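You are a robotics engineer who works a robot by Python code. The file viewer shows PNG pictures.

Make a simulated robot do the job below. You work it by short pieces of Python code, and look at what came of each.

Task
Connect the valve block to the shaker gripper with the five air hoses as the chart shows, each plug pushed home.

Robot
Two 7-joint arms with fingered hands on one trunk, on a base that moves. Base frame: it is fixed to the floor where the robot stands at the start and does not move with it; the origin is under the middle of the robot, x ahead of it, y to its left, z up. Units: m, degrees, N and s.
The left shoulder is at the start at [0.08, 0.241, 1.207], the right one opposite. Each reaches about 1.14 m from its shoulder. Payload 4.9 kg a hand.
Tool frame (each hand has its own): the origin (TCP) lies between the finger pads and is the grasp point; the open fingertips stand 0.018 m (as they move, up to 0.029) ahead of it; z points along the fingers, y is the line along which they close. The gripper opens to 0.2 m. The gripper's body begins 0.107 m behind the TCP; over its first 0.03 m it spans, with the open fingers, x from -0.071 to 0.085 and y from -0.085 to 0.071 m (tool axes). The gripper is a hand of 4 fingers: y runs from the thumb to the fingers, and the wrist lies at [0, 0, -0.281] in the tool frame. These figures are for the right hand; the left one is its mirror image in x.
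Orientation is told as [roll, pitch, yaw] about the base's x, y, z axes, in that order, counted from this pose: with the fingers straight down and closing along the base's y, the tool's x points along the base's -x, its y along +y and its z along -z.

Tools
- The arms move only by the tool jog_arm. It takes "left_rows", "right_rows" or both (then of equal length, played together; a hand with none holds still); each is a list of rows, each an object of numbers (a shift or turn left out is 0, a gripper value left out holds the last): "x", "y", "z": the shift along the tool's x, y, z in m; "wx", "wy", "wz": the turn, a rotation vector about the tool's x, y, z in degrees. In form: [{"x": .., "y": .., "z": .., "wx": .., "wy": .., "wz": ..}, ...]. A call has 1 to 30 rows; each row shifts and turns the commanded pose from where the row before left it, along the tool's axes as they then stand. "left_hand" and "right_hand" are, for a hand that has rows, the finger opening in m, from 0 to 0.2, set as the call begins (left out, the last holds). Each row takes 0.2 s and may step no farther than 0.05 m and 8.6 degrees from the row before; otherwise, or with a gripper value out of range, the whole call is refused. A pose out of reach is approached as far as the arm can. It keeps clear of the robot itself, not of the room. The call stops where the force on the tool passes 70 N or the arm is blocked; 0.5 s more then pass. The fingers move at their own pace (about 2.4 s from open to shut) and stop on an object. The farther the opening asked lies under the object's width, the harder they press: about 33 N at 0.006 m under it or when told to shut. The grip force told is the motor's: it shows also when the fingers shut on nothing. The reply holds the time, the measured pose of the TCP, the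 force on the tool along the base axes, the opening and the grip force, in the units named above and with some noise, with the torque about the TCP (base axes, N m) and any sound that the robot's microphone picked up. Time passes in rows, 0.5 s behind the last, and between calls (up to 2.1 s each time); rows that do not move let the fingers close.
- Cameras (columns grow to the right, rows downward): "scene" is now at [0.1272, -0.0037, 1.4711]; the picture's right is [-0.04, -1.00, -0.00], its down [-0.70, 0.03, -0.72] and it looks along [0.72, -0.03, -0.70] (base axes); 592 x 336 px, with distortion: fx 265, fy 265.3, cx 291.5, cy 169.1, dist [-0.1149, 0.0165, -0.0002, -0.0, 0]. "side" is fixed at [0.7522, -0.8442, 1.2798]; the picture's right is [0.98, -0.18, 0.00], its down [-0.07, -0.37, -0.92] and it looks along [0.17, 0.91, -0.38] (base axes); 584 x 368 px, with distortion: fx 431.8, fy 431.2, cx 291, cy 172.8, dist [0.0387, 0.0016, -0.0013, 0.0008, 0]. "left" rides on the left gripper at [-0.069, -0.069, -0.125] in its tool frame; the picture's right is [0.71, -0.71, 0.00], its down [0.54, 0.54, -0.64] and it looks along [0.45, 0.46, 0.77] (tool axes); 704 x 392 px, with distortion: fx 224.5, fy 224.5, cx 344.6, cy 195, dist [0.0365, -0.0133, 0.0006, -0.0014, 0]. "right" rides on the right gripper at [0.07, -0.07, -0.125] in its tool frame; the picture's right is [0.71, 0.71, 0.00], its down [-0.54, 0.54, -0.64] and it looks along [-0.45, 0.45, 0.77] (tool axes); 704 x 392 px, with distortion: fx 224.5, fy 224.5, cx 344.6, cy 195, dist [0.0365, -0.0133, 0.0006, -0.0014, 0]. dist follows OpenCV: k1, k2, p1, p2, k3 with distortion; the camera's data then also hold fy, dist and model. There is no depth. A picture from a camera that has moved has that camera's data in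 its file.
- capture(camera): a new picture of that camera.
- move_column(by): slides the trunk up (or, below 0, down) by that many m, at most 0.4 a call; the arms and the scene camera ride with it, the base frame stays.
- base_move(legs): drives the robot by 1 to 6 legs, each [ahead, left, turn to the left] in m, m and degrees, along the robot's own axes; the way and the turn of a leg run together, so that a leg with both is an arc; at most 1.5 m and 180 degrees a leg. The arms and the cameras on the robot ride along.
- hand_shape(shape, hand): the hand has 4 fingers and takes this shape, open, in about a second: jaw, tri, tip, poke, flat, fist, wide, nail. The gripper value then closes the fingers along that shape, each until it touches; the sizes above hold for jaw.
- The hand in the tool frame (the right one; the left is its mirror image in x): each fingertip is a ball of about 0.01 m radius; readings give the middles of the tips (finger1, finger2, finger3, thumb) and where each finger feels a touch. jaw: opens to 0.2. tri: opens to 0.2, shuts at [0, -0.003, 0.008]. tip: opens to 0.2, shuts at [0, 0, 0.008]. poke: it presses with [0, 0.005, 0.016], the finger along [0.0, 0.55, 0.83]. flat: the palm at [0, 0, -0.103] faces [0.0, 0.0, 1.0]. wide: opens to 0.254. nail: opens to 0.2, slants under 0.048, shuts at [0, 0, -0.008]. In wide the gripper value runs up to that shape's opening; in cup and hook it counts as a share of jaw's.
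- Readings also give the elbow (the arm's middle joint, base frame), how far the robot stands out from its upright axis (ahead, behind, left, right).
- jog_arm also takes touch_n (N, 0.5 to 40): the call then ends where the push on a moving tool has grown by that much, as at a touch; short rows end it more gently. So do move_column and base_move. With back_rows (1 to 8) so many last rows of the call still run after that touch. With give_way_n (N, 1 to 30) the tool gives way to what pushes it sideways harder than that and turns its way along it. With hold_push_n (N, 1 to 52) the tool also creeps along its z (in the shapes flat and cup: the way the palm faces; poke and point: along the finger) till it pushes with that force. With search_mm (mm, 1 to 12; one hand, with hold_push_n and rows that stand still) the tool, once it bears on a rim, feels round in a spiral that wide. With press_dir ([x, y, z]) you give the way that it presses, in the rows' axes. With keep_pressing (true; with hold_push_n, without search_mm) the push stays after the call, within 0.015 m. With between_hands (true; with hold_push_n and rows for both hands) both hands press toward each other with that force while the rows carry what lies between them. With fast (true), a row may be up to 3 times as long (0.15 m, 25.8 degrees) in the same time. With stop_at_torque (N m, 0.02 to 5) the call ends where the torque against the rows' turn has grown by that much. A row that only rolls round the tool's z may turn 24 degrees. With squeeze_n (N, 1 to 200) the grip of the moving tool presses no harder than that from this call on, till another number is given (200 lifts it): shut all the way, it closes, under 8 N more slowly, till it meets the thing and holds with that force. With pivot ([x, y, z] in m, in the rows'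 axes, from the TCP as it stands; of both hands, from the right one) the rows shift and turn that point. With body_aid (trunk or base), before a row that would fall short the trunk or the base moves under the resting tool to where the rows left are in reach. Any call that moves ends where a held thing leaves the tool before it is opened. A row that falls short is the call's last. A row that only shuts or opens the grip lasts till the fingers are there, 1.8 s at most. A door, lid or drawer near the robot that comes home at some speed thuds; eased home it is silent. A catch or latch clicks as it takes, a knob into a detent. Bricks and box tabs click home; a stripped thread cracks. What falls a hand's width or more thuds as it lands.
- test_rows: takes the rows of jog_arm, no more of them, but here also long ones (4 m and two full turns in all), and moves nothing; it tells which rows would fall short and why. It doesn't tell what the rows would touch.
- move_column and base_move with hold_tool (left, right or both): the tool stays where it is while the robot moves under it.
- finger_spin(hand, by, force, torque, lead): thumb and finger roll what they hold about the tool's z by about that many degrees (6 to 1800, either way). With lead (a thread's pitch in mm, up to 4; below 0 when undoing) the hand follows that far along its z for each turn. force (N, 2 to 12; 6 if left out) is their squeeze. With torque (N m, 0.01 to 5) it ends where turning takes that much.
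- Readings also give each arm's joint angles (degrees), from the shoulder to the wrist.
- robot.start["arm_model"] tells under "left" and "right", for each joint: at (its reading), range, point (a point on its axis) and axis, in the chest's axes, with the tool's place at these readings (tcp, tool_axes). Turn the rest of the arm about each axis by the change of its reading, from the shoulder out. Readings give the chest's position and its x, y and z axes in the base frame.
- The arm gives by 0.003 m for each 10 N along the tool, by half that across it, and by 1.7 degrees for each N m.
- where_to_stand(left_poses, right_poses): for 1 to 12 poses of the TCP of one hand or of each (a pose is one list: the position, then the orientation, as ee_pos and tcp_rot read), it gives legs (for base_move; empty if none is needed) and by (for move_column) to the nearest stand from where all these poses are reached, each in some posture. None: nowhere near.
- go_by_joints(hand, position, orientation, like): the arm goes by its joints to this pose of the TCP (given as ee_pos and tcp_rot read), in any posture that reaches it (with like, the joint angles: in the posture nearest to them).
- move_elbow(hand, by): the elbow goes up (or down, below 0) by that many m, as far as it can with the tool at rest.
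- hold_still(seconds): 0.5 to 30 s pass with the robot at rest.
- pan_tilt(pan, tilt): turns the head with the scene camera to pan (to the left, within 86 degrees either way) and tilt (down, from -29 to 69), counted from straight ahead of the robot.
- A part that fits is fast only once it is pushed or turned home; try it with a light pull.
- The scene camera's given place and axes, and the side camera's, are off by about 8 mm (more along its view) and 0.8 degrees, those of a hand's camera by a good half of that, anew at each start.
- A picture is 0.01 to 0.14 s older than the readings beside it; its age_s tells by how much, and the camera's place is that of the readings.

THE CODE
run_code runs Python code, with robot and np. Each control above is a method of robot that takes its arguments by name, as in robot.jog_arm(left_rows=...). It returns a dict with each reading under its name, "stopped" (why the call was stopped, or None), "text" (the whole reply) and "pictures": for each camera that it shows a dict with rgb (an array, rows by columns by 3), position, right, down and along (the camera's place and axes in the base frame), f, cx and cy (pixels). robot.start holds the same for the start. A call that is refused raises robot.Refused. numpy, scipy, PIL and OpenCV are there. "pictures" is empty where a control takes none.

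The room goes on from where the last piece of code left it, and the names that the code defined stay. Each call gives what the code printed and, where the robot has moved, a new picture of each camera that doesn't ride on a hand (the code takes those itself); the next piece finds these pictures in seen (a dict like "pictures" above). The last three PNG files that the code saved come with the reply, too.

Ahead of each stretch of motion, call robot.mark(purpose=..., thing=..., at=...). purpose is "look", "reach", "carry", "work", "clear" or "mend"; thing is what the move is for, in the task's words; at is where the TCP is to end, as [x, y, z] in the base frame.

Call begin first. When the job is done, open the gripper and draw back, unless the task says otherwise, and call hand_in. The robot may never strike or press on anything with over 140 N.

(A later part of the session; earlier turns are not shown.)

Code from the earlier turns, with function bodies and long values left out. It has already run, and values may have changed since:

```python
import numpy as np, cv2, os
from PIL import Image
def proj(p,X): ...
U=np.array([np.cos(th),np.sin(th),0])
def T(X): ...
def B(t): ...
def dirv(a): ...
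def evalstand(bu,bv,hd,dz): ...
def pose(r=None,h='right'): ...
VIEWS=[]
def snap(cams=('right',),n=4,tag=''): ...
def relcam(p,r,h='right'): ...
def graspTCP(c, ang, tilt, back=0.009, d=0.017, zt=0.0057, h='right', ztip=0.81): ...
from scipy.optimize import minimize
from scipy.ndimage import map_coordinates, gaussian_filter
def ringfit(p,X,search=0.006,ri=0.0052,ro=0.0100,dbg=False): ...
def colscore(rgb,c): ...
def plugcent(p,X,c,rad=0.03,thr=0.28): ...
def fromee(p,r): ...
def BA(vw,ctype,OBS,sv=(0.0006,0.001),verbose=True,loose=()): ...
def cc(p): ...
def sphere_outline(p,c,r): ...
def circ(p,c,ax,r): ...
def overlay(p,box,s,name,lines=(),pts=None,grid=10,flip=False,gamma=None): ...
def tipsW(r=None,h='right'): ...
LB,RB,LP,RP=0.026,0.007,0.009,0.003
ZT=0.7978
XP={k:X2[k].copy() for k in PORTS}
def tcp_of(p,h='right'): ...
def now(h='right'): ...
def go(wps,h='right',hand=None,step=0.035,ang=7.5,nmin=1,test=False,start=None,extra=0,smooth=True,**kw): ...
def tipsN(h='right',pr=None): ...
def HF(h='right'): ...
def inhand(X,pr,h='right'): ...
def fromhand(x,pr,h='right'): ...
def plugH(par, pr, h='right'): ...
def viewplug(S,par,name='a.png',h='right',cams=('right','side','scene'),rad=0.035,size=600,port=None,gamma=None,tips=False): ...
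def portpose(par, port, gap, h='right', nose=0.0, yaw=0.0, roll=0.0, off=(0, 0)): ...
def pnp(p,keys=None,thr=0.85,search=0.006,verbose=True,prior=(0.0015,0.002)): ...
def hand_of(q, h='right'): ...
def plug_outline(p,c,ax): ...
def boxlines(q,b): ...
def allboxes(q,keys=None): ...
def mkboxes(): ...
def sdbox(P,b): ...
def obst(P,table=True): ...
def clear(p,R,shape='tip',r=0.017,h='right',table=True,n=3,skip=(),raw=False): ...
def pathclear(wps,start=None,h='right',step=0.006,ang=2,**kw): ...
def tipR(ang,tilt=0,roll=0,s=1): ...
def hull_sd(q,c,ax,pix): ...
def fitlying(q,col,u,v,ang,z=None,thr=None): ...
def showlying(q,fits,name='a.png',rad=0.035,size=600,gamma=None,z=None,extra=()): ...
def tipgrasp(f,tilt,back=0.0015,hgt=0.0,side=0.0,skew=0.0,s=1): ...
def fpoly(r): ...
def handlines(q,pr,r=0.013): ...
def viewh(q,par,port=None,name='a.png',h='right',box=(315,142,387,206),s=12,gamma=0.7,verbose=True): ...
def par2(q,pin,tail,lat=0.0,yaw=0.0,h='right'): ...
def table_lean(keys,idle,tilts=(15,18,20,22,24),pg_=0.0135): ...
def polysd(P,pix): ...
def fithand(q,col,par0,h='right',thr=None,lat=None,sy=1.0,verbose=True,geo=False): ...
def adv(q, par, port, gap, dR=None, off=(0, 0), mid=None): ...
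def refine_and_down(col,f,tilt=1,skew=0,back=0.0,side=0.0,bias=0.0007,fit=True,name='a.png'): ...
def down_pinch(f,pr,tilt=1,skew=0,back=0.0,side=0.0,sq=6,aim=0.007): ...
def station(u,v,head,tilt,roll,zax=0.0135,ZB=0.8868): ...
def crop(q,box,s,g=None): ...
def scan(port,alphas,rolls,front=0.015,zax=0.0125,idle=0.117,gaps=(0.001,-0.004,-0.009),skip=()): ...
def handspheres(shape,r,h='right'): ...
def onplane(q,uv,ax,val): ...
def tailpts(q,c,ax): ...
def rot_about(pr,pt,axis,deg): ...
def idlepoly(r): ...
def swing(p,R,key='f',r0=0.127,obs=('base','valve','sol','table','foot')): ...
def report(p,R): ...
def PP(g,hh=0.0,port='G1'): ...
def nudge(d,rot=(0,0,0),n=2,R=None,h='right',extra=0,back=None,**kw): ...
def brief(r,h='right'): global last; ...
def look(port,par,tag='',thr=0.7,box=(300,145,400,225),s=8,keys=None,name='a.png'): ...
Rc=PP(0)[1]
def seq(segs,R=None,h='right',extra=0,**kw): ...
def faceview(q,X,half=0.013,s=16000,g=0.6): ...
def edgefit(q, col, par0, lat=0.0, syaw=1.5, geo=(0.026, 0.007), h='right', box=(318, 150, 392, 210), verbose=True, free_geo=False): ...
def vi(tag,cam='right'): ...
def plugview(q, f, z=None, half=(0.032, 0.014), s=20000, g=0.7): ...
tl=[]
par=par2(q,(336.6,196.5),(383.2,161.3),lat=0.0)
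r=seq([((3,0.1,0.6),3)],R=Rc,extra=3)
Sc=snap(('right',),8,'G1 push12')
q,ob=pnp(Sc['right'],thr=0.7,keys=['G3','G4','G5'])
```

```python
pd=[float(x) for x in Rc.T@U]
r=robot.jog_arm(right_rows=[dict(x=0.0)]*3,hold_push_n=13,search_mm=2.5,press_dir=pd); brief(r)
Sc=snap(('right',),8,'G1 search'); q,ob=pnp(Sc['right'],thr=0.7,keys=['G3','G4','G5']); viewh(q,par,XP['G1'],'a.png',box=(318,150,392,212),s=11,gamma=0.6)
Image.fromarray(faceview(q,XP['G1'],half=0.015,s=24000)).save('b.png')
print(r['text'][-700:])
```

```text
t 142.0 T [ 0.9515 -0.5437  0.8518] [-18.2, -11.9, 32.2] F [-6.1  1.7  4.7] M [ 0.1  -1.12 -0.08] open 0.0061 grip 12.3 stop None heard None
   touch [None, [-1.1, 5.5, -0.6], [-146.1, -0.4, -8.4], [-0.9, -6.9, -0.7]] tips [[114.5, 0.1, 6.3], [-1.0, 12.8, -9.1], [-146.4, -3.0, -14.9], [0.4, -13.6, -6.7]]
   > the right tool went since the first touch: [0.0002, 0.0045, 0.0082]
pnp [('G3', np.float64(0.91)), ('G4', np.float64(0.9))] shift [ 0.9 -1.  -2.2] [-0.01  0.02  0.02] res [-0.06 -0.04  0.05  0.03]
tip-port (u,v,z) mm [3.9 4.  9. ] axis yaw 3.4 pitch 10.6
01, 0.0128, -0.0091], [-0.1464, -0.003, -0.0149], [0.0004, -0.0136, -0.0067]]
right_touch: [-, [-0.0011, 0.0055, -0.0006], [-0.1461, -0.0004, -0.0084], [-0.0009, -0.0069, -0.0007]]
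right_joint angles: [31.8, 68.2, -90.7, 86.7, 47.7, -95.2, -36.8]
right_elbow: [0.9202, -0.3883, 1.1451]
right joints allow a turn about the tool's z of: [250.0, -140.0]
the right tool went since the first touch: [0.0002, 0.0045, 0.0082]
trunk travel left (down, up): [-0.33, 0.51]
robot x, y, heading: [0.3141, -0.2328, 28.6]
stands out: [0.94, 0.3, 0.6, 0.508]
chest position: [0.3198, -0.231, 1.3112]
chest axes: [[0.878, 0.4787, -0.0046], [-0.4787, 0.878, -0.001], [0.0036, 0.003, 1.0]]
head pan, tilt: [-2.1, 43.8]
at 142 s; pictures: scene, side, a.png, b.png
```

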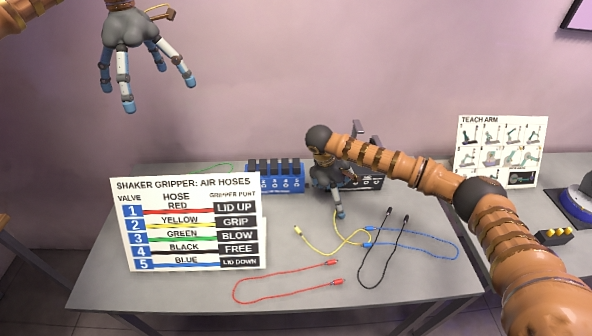

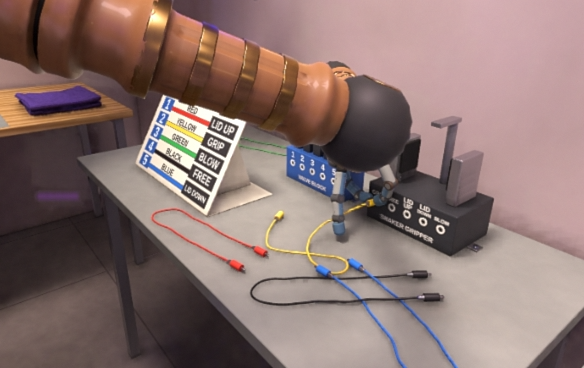

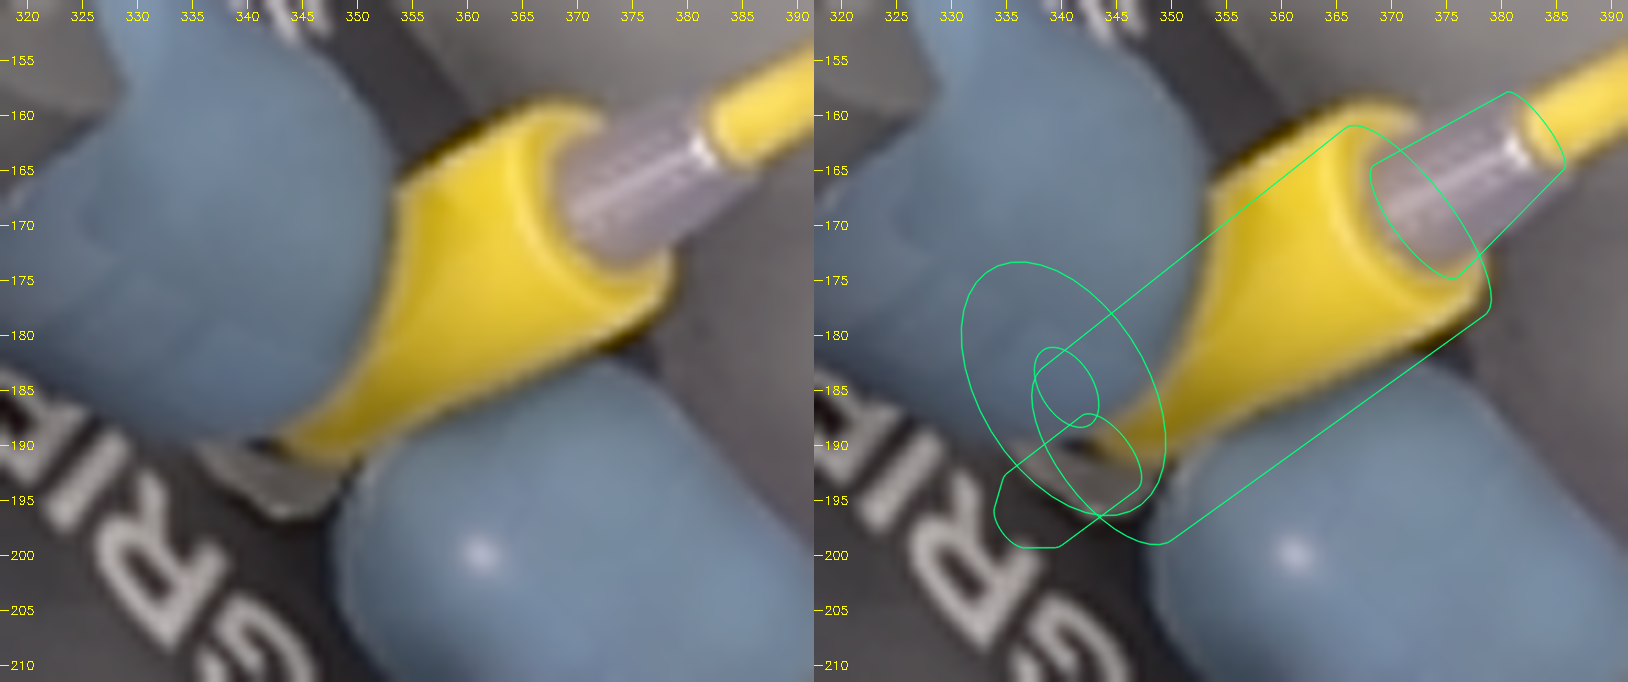

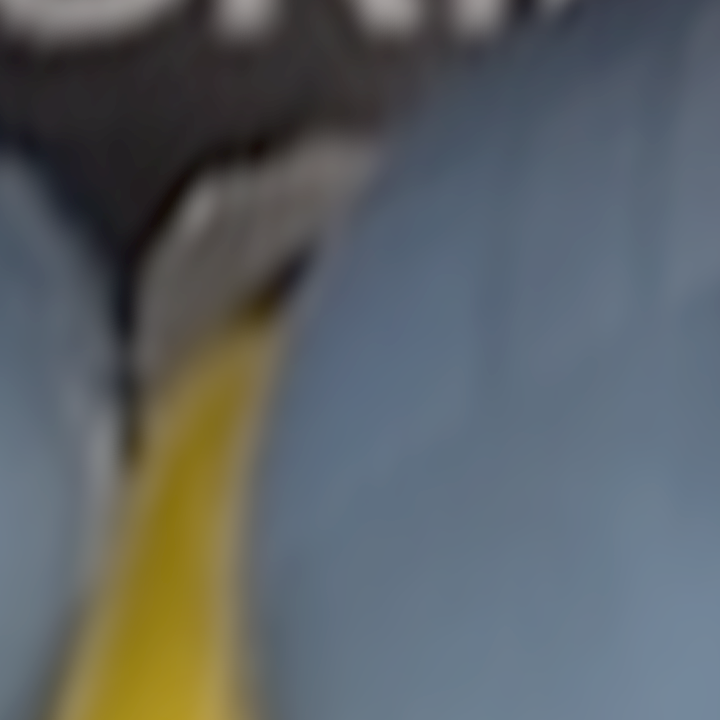

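```python
def chroma(rgb,c):
    f=rgb.astype(float); R_,G_,B_=f[...,0],f[...,1],f[...,2]
    if c=='y': return (R_+G_)/2-B_
    if c=='r': return R_-(G_+B_)/2
    if c=='b': return B_-R_
    if c=='g': return G_-(R_+B_)/2
    if c=='k': return -(R_+G_+B_)/3
def hullpts(q,c,ax,n=90):
    P=np.vstack([circ(q,c-ax*LB/2,ax,RB-0.0006),circ(q,c-ax*(LB/2-0.0006),ax,RB),circ(q,c+ax*(LB/2-0.0006),ax,RB),circ(q,c+ax*LB/2,ax,RB-0.0006)])
    H=cv2.convexHull(P.astype(np.float32))[:,0].astype(float); H=np.vstack([H,H[:1]])
    s=np.r_[0,np.cumsum(np.linalg.norm(np.diff(H,axis=0),axis=1))]; t=(np.arange(n)+0.5)/n*s[-1]
    X=np.c_[np.interp(t,s,H[:,0]),np.interp(t,s,H[:,1])]; D=np.roll(X,-1,0)-np.roll(X,1,0); Nn=np.c_[D[:,1],-D[:,0]]; Nn/=np.linalg.norm(Nn,axis=1)[:,None]
    Nn*=np.sign(((X-X.mean(0))*Nn).sum(1))[:,None]
    return X,Nn,s[-1]/n
def fingermask(q,col):
    f=q['rgb'].astype(float); R_,G_,B_=f[...,0],f[...,1],f[...,2]
    m=((B_-R_)/(B_+20)>0.13)&(G_>R_*1.03)
    if col=='b': m&=((B_-R_)/(B_+20)<0.5)
    if col=='g': m&=(B_>G_)
    return m
def edgefit(q,col,par0,lat=0.0,slat=0.0003,syaw=1.5,h='right',mask=None,verbose=True):
    pr=hand_of(q,h); ch=chroma(q['rgb'],col)
    m=fingermask(q,col) if mask is None else mask
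    free=np.clip((cv2.distanceTransform((~m).astype(np.uint8),cv2.DIST_L2,5)-1.2)/1.2,0,1)
    par=np.array(par0,float); sc_=np.array([0.001,0.001,0.001,2,2])
    for sg in (1.5,0.6):
        G=gaussian_filter(ch,sg); nrm=np.percentile(np.abs(G[140:215,315:395]-np.median(G[140:215,315:395])),97)
        def f(x):
            p_=par+x*sc_; c,ax=plugH(p_,pr,h); X,Nn,ds=hullpts(q,c,ax)
            g=map_coordinates(G,(X-0.6*Nn).T[::-1],order=1)-map_coordinates(G,(X+0.6*Nn).T[::-1],order=1)
            w=map_coordinates(free,X.T[::-1],order=1)
            g=np.sign(g)*np.sqrt(np.abs(g)/nrm+1e-4)
            latc=p_[1]-p_[0]*np.tan(np.radians(p_[3]))
            return -(g*w).sum()*ds+0.5*(((latc-lat)/slat)**2+(p_[3]/syaw)**2)
        x=minimize(f,np.zeros(5),method='Nelder-Mead',options=dict(initial_simplex=np.r_[np.zeros((1,5)),np.eye(5)*sg],xatol=0.01,fatol=0.01,maxiter=2000)).x
        par=par+x*sc_
    if verbose: print('par',np.round(par[:3]*1000,1),np.round(par[3:],1))
    return par
for tag,p0 in [('G1 near',[0.0129,0,0.0001,0,-12]),('G1 in4 hi',[0.011,0,0.002,0,-9]),('G1 in7 hi',[0.0075,0,0.001,0,-1.4]),('G1 push12',[0.0065,0,0.001,0,-1.4])]:
    qq=pnp(VIEWS[vi(tag)],thr=0.8,keys=['G3','G4','G5'],verbose=False)[0]; pp_=edgefit(qq,'y',p0); viewh(qq,pp_,XP['G1'],'b.png' if 'near' in tag else None,box=(318,150,392,212),s=11,gamma=0.6)
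par=edgefit(q,'y',[0.006,0,-0.004,0,-15],lat=-0.0005,syaw=3)
viewh(q,par,XP['G1'],'a.png',box=(318,150,392,212),s=11,gamma=0.6);
```

```text
par [14.1 -0.2 -1.3] [ -0.6 -11.3]
tip-port (u,v,z) mm [-1.2  0.6  0.2] axis yaw 0.5 pitch 3.1
par [13.1 -0.1 -0.9] [-0.5 -9.3]
tip-port (u,v,z) mm [ 2.1 -0.9 -0.2] axis yaw 1.4 pitch 5.3
par [11.7 -0.1 -3.5] [-0.5 -7.5]
tip-port (u,v,z) mm [ 5.3 -1.4 -3.3] axis yaw 1.7 pitch 7.0
par [10.4 -0.1 -3.9] [ -0.6 -10.2]
tip-port (u,v,z) mm [ 5.9 -1.7 -4.1] axis yaw 0.7 pitch 4.2
par [ 6.  -0.7 -7. ] [ -2.  -15.2]
tip-port (u,v,z) mm [ 4.5 -0.2 -0.6] axis yaw -2.6 pitch -2.0
at 142 s; pictures: b.png, a.png
```

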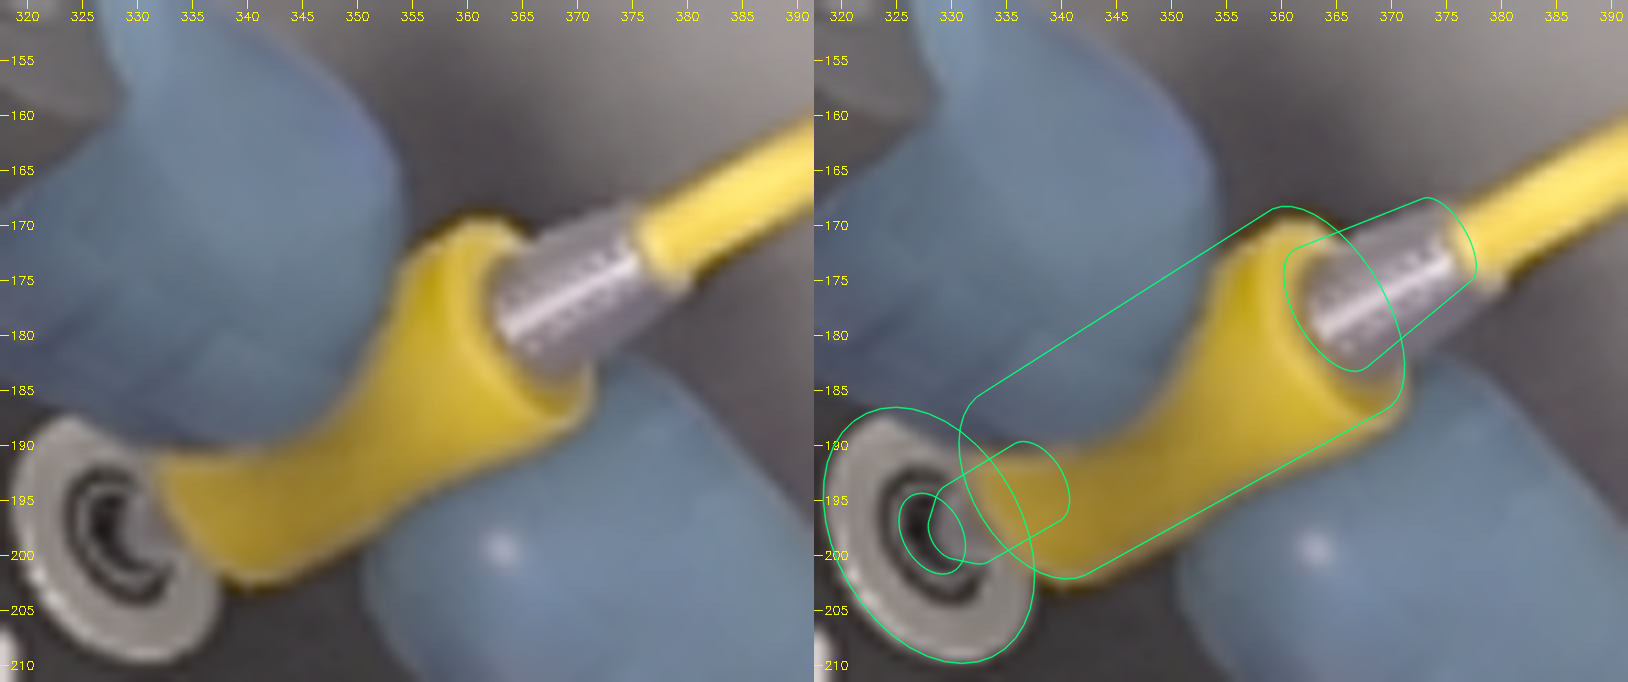

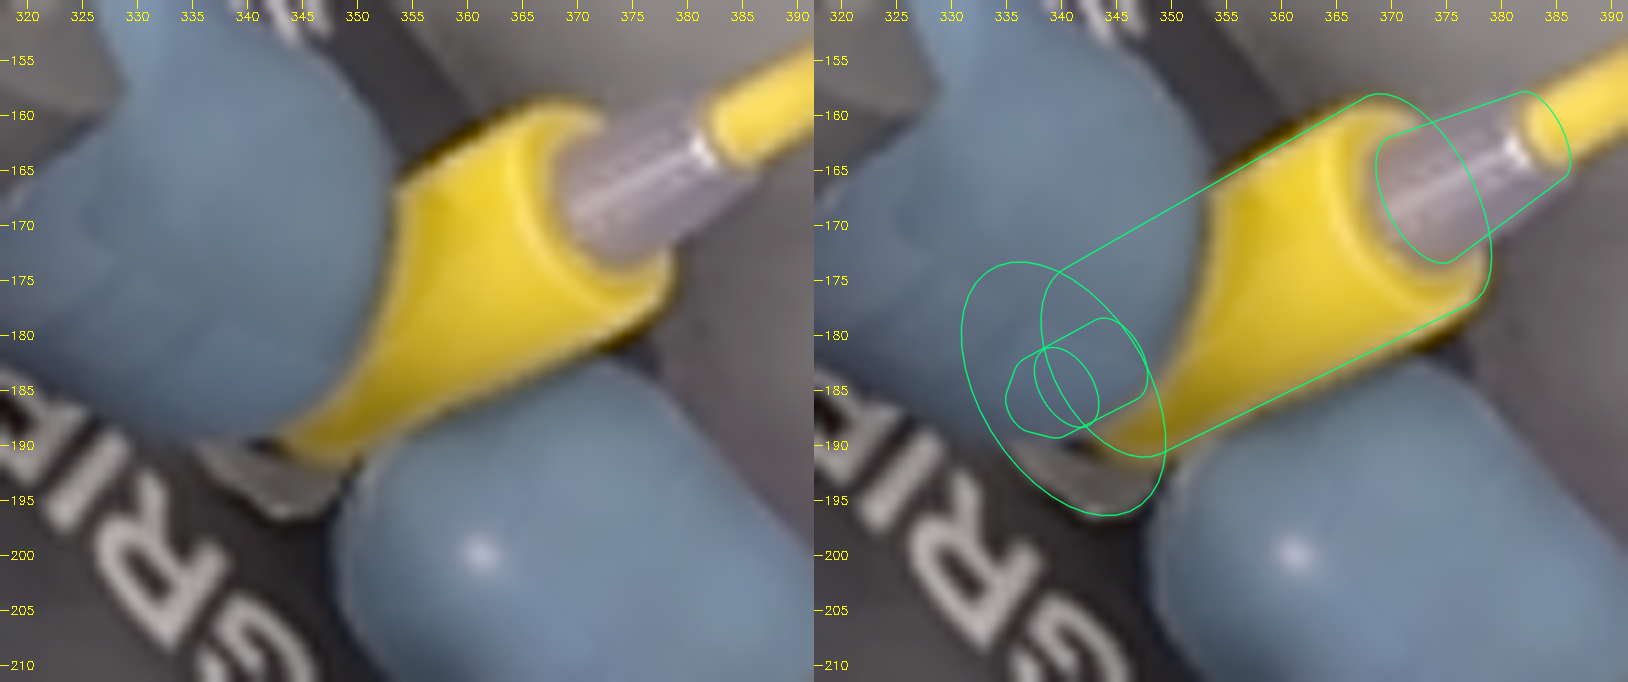

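```python
r=seq([((3.5,0,-0.5),3)],R=Rc,extra=3)
Sc=snap(('right','side'),8,'G1 push more'); q,ob=pnp(Sc['right'],thr=0.7,keys=['G3','G4','G5'])
par=edgefit(q,'y',par,lat=-0.0005,syaw=3); viewh(q,par,XP['G1'],'a.png',box=(318,150,392,212),s=11,gamma=0.6); print(T(hand_of(q)[0]))
Image.fromarray(crop(Sc['side'],(340,165,420,225),14)).save('b.png')
```

```text
t 143.2 T [ 0.955  -0.5436  0.8528] [-18.2, -11.9, 32.2] F [-7.8  0.6  7.5] M [ 0.14 -1.12 -0.05] open 0.0058 grip 12.3 stop None heard None
   touch [None, [0.8, 6.7, -0.1], [-144.8, -1.0, -6.8], [1.1, -6.8, 0.7]] tips [[114.5, 0.1, 6.3], [1.2, 11.4, -9.1], [-146.9, -3.0, -14.0], [0.4, -13.6, -6.7]]
pnp [('G3', np.float64(0.88)), ('G4', np.float64(0.88))] shift [ 0.6 -0.8 -1.3] [-0.    0.01 -0.  ] res [-0.02 -0.04  0.02  0.03]
par [ 3.6 -0.6 -8.3] [ -1.7 -11.1]
tip-port (u,v,z) mm [ 5.3 -0.5 -1.1] axis yaw -1.2 pitch 1.8
[ 0.9542 -0.5448  0.8518]
at 143 s; pictures: scene, side, a.png, b.png
```

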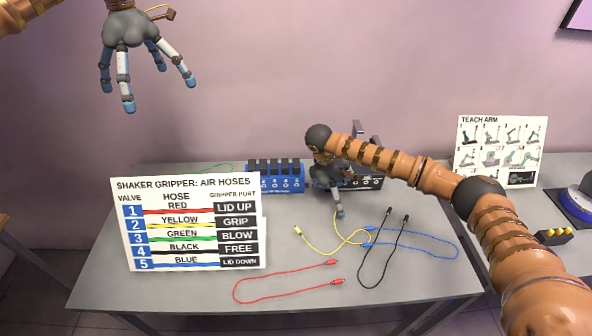

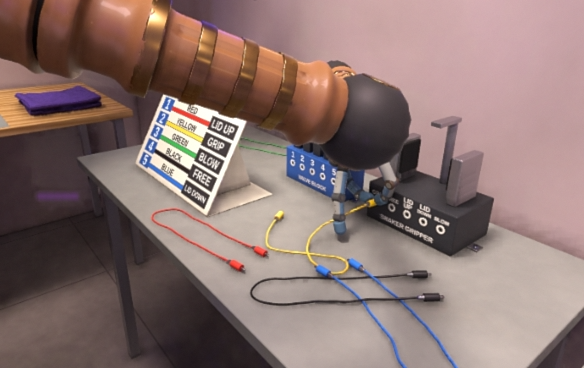

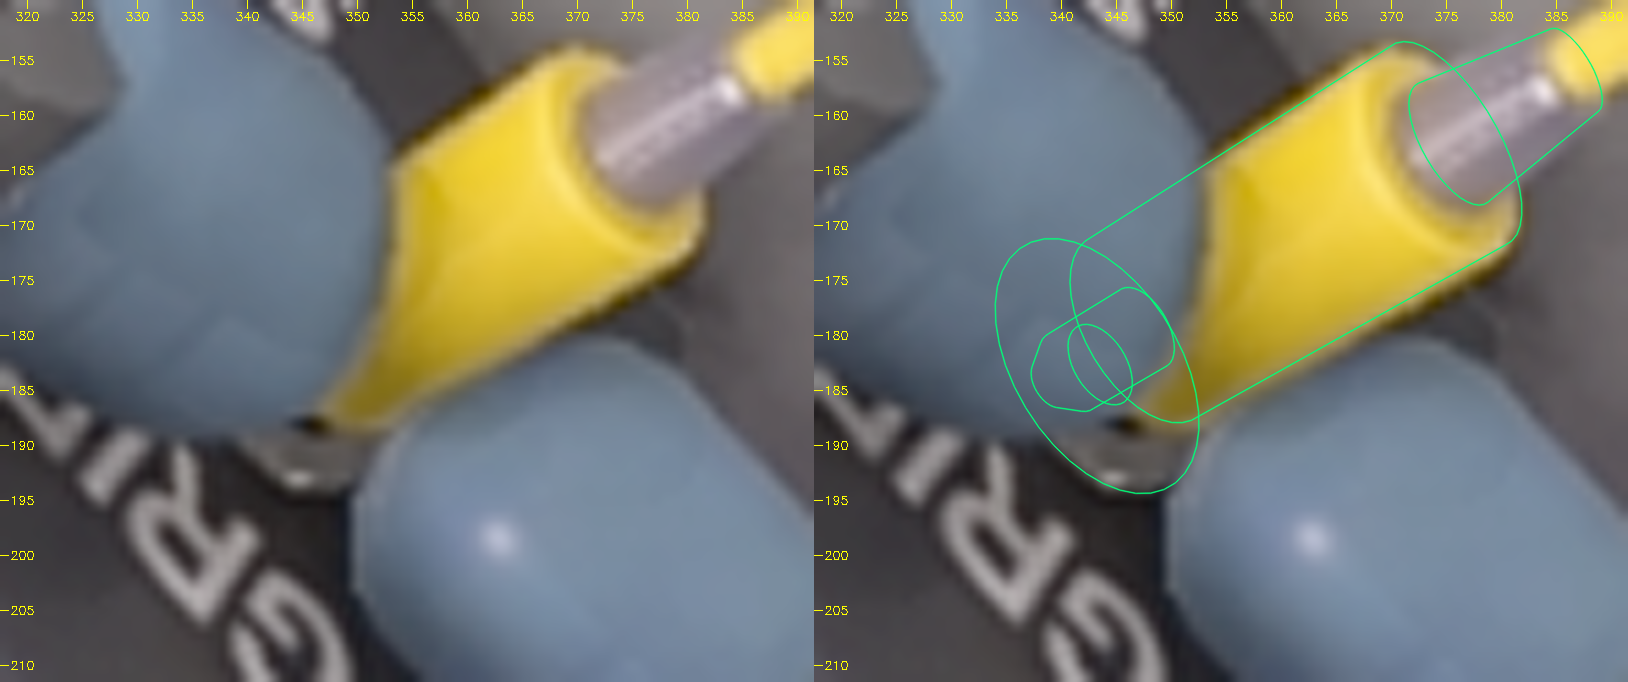

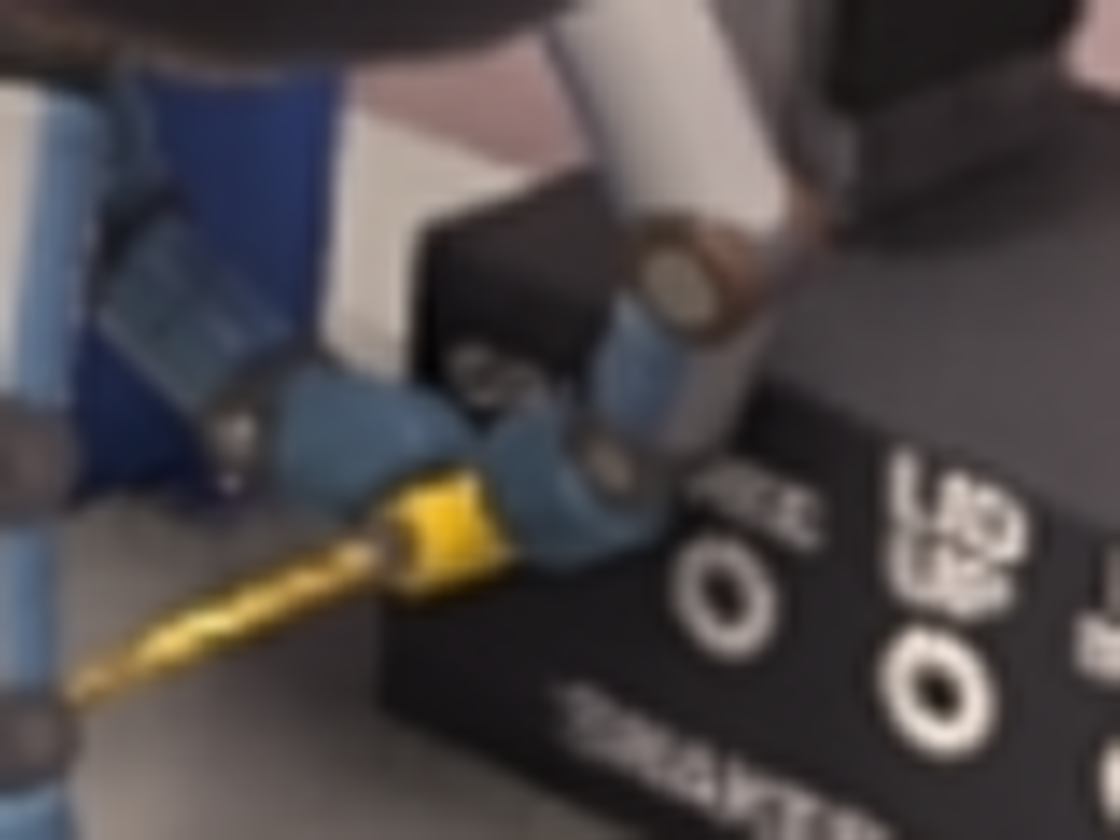

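```python
r=seq([((-1.0,0,0),2)],R=Rc,extra=1,right_hand=0.021)
Sc=snap(('right','side'),8,'G1 opened'); q,ob=pnp(Sc['right'],thr=0.7,keys=['G3','G4','G5'])
def parfromport(q,port,depth=0.005,h='right'):
    pr=hand_of(q,h); fr=inhand(port-(LP-depth)*U,pr,h); a=U@pr[1]@HF(h)
    return np.r_[fr,np.degrees(np.arctan2(a[1],a[0])),np.degrees(np.arcsin(a[2]))]
pz=parfromport(q,XP['G1'],0.005); viewh(q,pz,XP['G1'],'a.png',box=(318,140,402,212),s=10,gamma=0.6); print(T(hand_of(q)[0]),np.round(pz[:3]*1000,1),pz[3:])
Image.fromarray(crop(Sc['side'],(340,165,420,225),14)).save('b.png')
```

```text
t 146.2 T [ 0.9557 -0.5462  0.8525] [-18.3, -11.4, 31.9] F [-0.6 -1.1  4.5] M [ 0.09 -0.82 -0.11] open 0.0209 grip 0.1 stop None heard None
   touch [None, None, [-147.9, 1.5, -9.9], None] tips [[143.0, -0.6, -9.5], [-0.2, 19.8, -8.7], [-150.9, 0.7, -17.5], [-0.1, -20.8, -8.1]]
pnp [('G3', np.float64(0.87)), ('G4', np.float64(0.88))] shift [ 0.3 -1.7 -2. ] [0.01 0.01 0.03] res [-0.06 -0.03  0.05  0.02]
tip-port (u,v,z) mm [ 5. -0.  0.] axis yaw -0.0 pitch 0.0
[ 0.9549 -0.5467  0.8508] [ 3.2  0.7 -5.1] [  0.201  -12.0772]
at 146 s; pictures: scene, side, a.png, b.png
```

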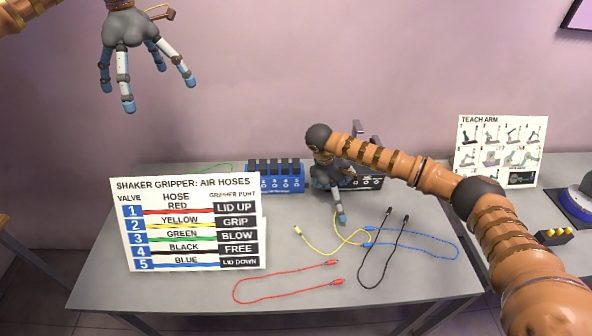

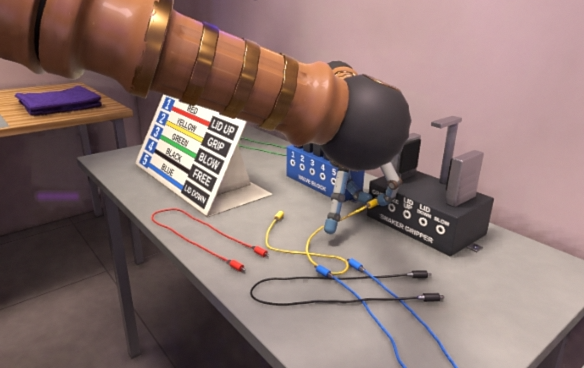

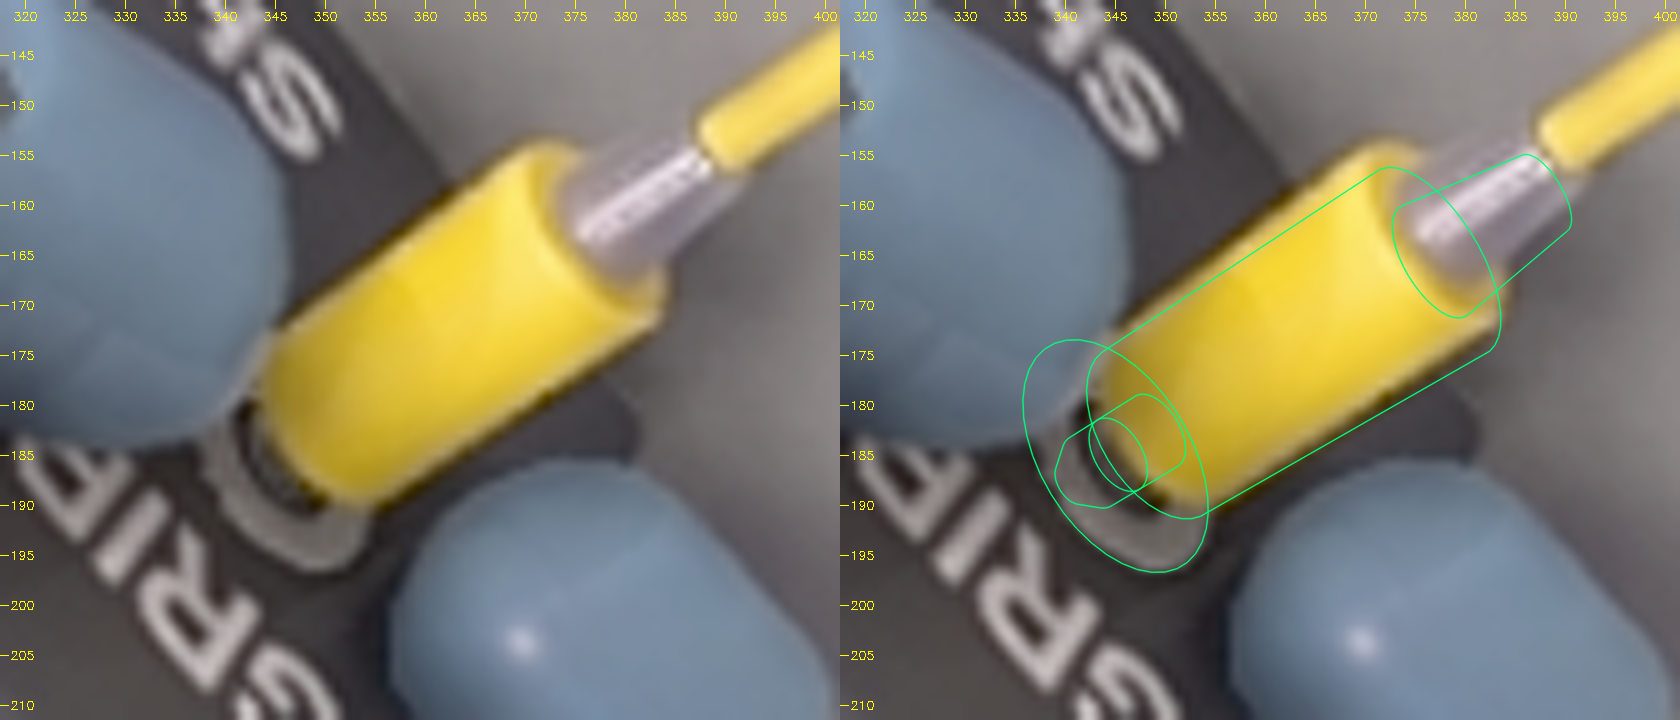

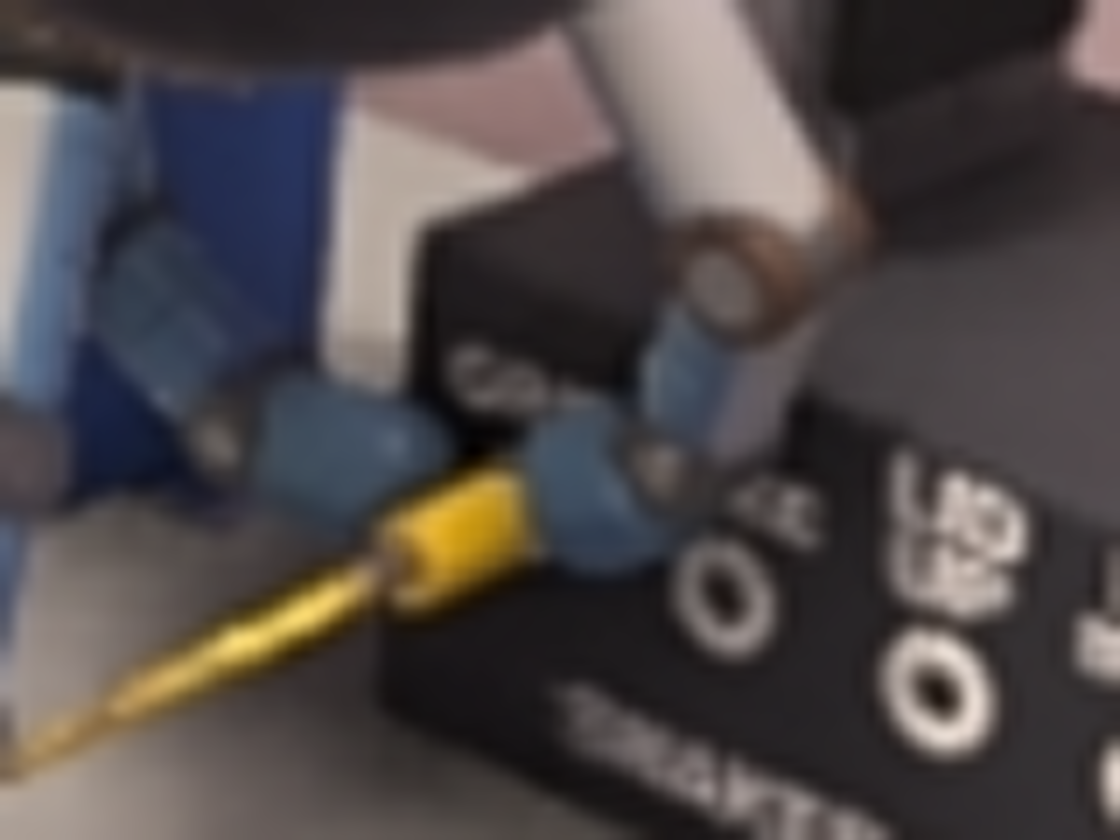

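```python
lat_ax=T(Rc@np.array([0,1.0,0])); print(lat_ax)
r=seq([((-13,-0.8,-3.6),4,tuple(-5.3*lat_ax))],R=Rc,extra=2)
Rc=now()[1]
Sc=snap(('right',),6,'G1 regrip'); q,ob=pnp(Sc['right'],thr=0.7,keys=['G3','G4','G5'])
pz=edgefit(q,'y',parfromport(q,XP['G1'],0.004),lat=parfromport(q,XP['G1'],0.004)[1],slat=0.0005,syaw=3); viewh(q,pz,XP['G1'],'a.png',box=(305,140,402,222),s=9,gamma=0.6); print(T(hand_of(q)[0]))
```

```text
[-0.0175  0.9509 -0.309 ]
t 147.9 T [ 0.9417 -0.5457  0.8492] [-18.9, -15.9, 33.9] F [ 1.7 -0.   4.7] M [ 0.04 -0.57  0.09] open 0.0209 grip 0.2 stop None heard None
   touch [None, None, [-142.3, 1.9, -4.5], None] tips [[144.9, -0.4, -11.9], [-0.2, 19.8, -8.7], [-144.3, 0.7, -12.1], [-0.1, -20.8, -8.1]]
pnp [('G3', np.float64(0.88)), ('G4', np.float64(0.88))] shift [ 0.8  0.  -1.1] [-0.01  0.01  0.02] res [-0.04 -0.01  0.04  0.01]
par [17.4 -1.1 -4.4] [-1.1 -6.3]
tip-port (u,v,z) mm [4.1 0.5 2.8] axis yaw 2.4 pitch 10.2
[ 0.9404 -0.5465  0.8466]
at 148 s; pictures: scene, side, a.png
```

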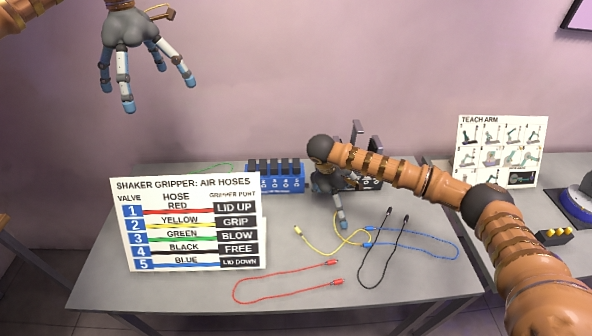

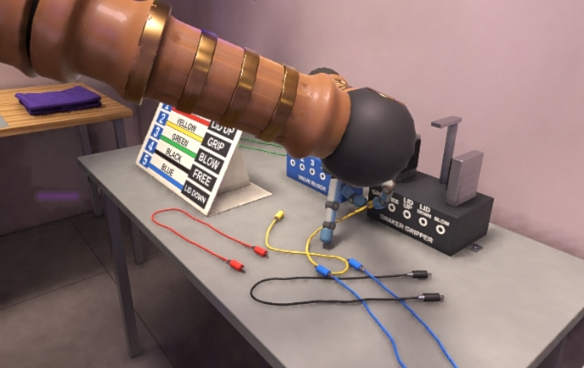

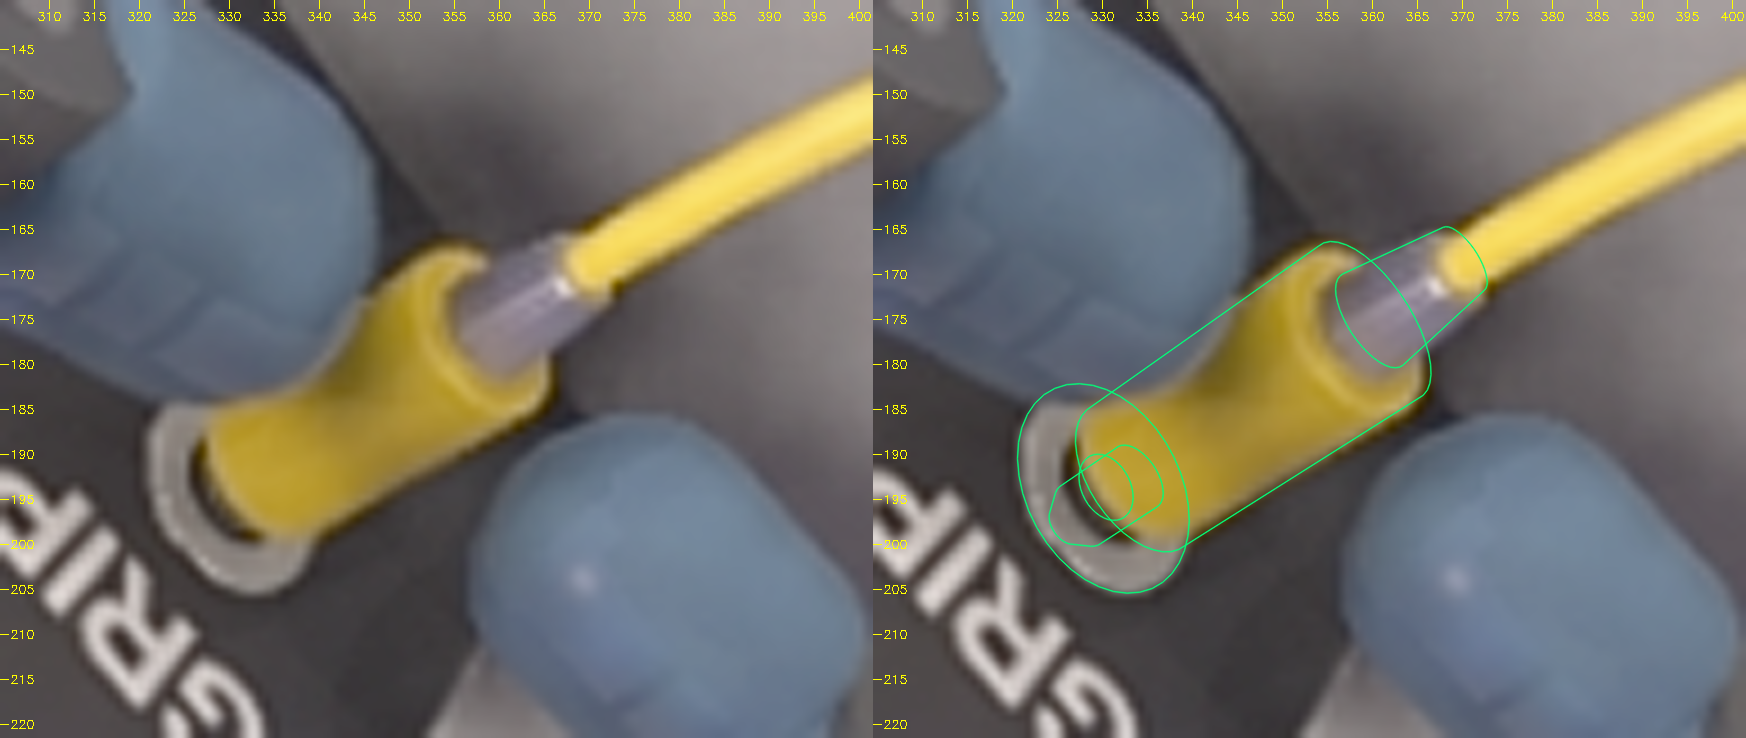

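```python
r=robot.jog_arm(right_rows=[dict(x=0.0)]*2,right_hand=0.0,squeeze_n=20); brief(r)
Sa=snap(('right',),4,'G1 regripped')
r=seq([((9,0,-0.5),8)],R=Rc,touch_n=16)
Sc=snap(('right',),6,'G1 pushed'); q,ob=pnp(Sc['right'],thr=0.7,keys=['G3','G4','G5']); print(T(hand_of(q)[0]))
qa=pnp(Sa['right'],thr=0.7,keys=['G3','G4','G5'])[0]
viewh(qa,parfromport(qa,XP['G1'],0.004),XP['G1'],'a.png',box=(305,140,402,222),s=8,gamma=0.6)
viewh(q,parfromport(q,XP['G1'],0.009),XP['G1'],'b.png',box=(305,140,402,222),s=8,gamma=0.6);
```

```text
t 149.4 T [ 0.9413 -0.5459  0.849 ] [-18.9, -16.0, 34.0] F [-0.8  0.4  4. ] M [-0.02 -0.64  0.08] open 0.007 grip 19.5 stop None heard None
   touch [None, [-2.7, 5.6, -3.2], [-142.2, 1.9, -4.8], [-2.0, -6.8, -2.9]] tips [[130.5, 0.1, 0.0], [0.9, 13.4, -8.3], [-144.0, -0.6, -11.1], [0.7, -14.2, -8.4]]
t 151.4 T [ 0.9457 -0.545   0.8521] [-19.1, -18.0, 34.8] F [-3.7  0.2  5.6] M [ 0.06 -0.49  0.07] open 0.0062 grip 20.6 stop stopped in row 8 (right hand): the force on the tool changed by as much as was asked; the commanded pose now lies on the row's line, as far along as the tool got heard None
   touch [[126.9, 4.6, 12.3], [1.0, 6.7, -1.1], [-133.6, 0.8, 1.9], [-1.0, -7.5, -0.7]] tips [[117.7, 1.0, 4.0], [4.1, 13.5, -7.7], [-136.1, -1.2, -4.2], [0.7, -14.2, -8.4]]
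pnp [('G3', np.float64(0.89)), ('G4', np.float64(0.89))] shift [ 1.2 -1.  -1.7] [-0.    0.01 -0.01] res [-0.02 -0.07  0.01  0.05]
[ 0.9454 -0.5462  0.8503]
pnp [('G3', np.float64(0.89)), ('G4', np.float64(0.89))] shift [ 1.  -0.5 -1.8] [-0.01  0.02 -0.01] res [-0.01 -0.07  0.01  0.06]
tip-port (u,v,z) mm [ 4. -0.  0.] axis yaw 0.0 pitch 0.0
tip-port (u,v,z) mm [ 9. -0.  0.] axis yaw -0.0 pitch -0.0
at 151 s; pictures: scene, side, a.png, b.png
```

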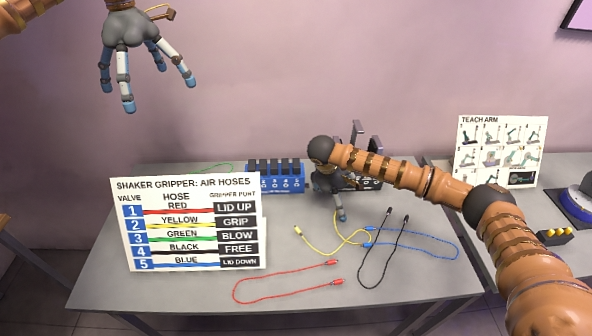

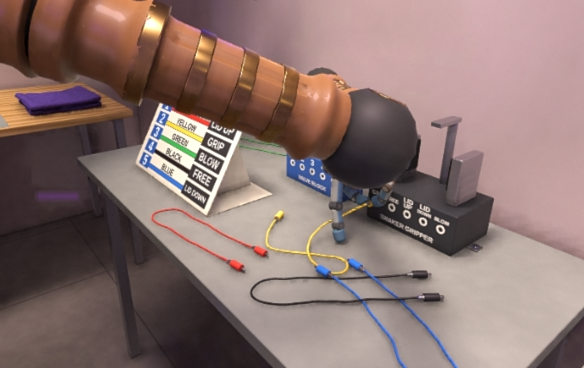

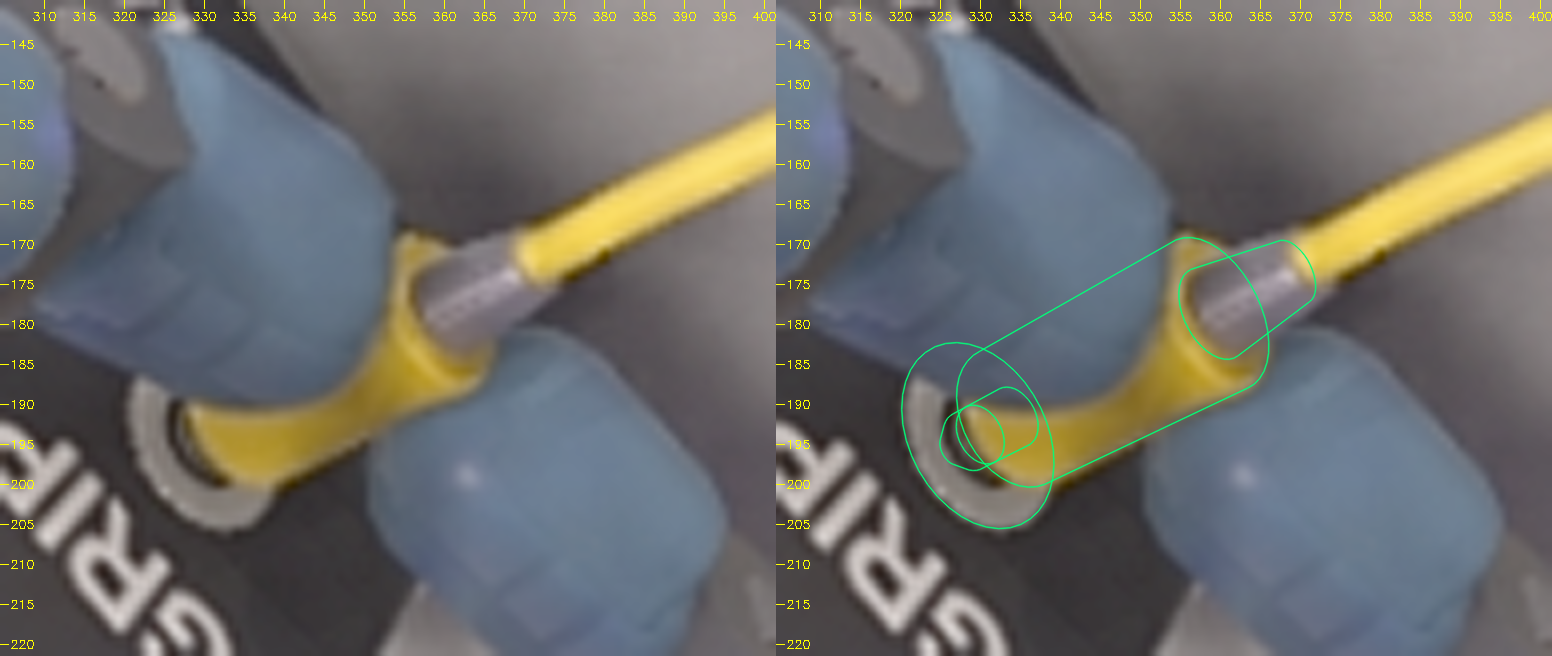

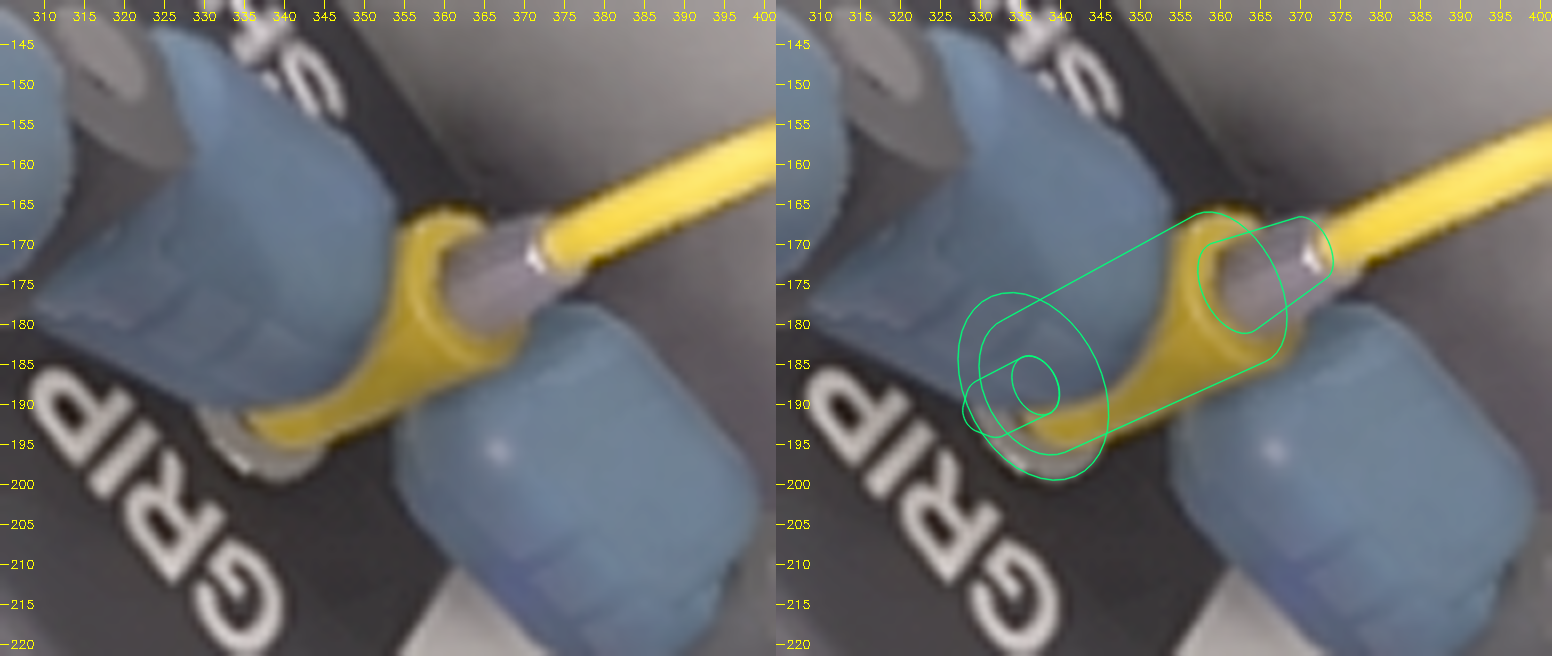

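```python
Rc=now()[1]
r=seq([((0,0,0),1),((-8,-1.0,-1.8),2,(0.3,-0.8,-1.0)),((-14,0,0),3)],R=Rc,extra=1,right_hand=0.020)
Rc=now()[1]
Sc=snap(('right',),6,'G1 behind'); q,ob=pnp(Sc['right'],thr=0.7,keys=['G3','G4','G5']); print(T(hand_of(q)[0]))
viewh(q,parfromport(q,XP['G1'],0.007),XP['G1'],'a.png',box=(295,140,392,222),s=9,gamma=0.6);
```

```text
t 155.0 T [ 0.9237 -0.5462  0.8463] [-18.8, -17.6, 33.5] F [0.1 1.  0.4] M [-0.04 -0.01  0.11] open 0.0195 grip 0.0 stop None heard None
   touch [None, None, [-146.4, -8.2, -12.1], None] tips [[146.0, -0.1, -12.9], [-0.4, 19.7, -7.7], [-147.1, 0.1, -14.0], [0.0, -19.9, -8.5]]
pnp [('G4', np.float64(0.86)), ('G5', np.float64(0.85))] shift [-0.  -0.3 -2.3] [-0.    0.04  0.01] res [-0.   -0.05  0.01  0.04]
[ 0.922  -0.548   0.8461]
tip-port (u,v,z) mm [ 7. -0.  0.] axis yaw -0.0 pitch 0.0
at 155 s; pictures: scene, side, a.png
```

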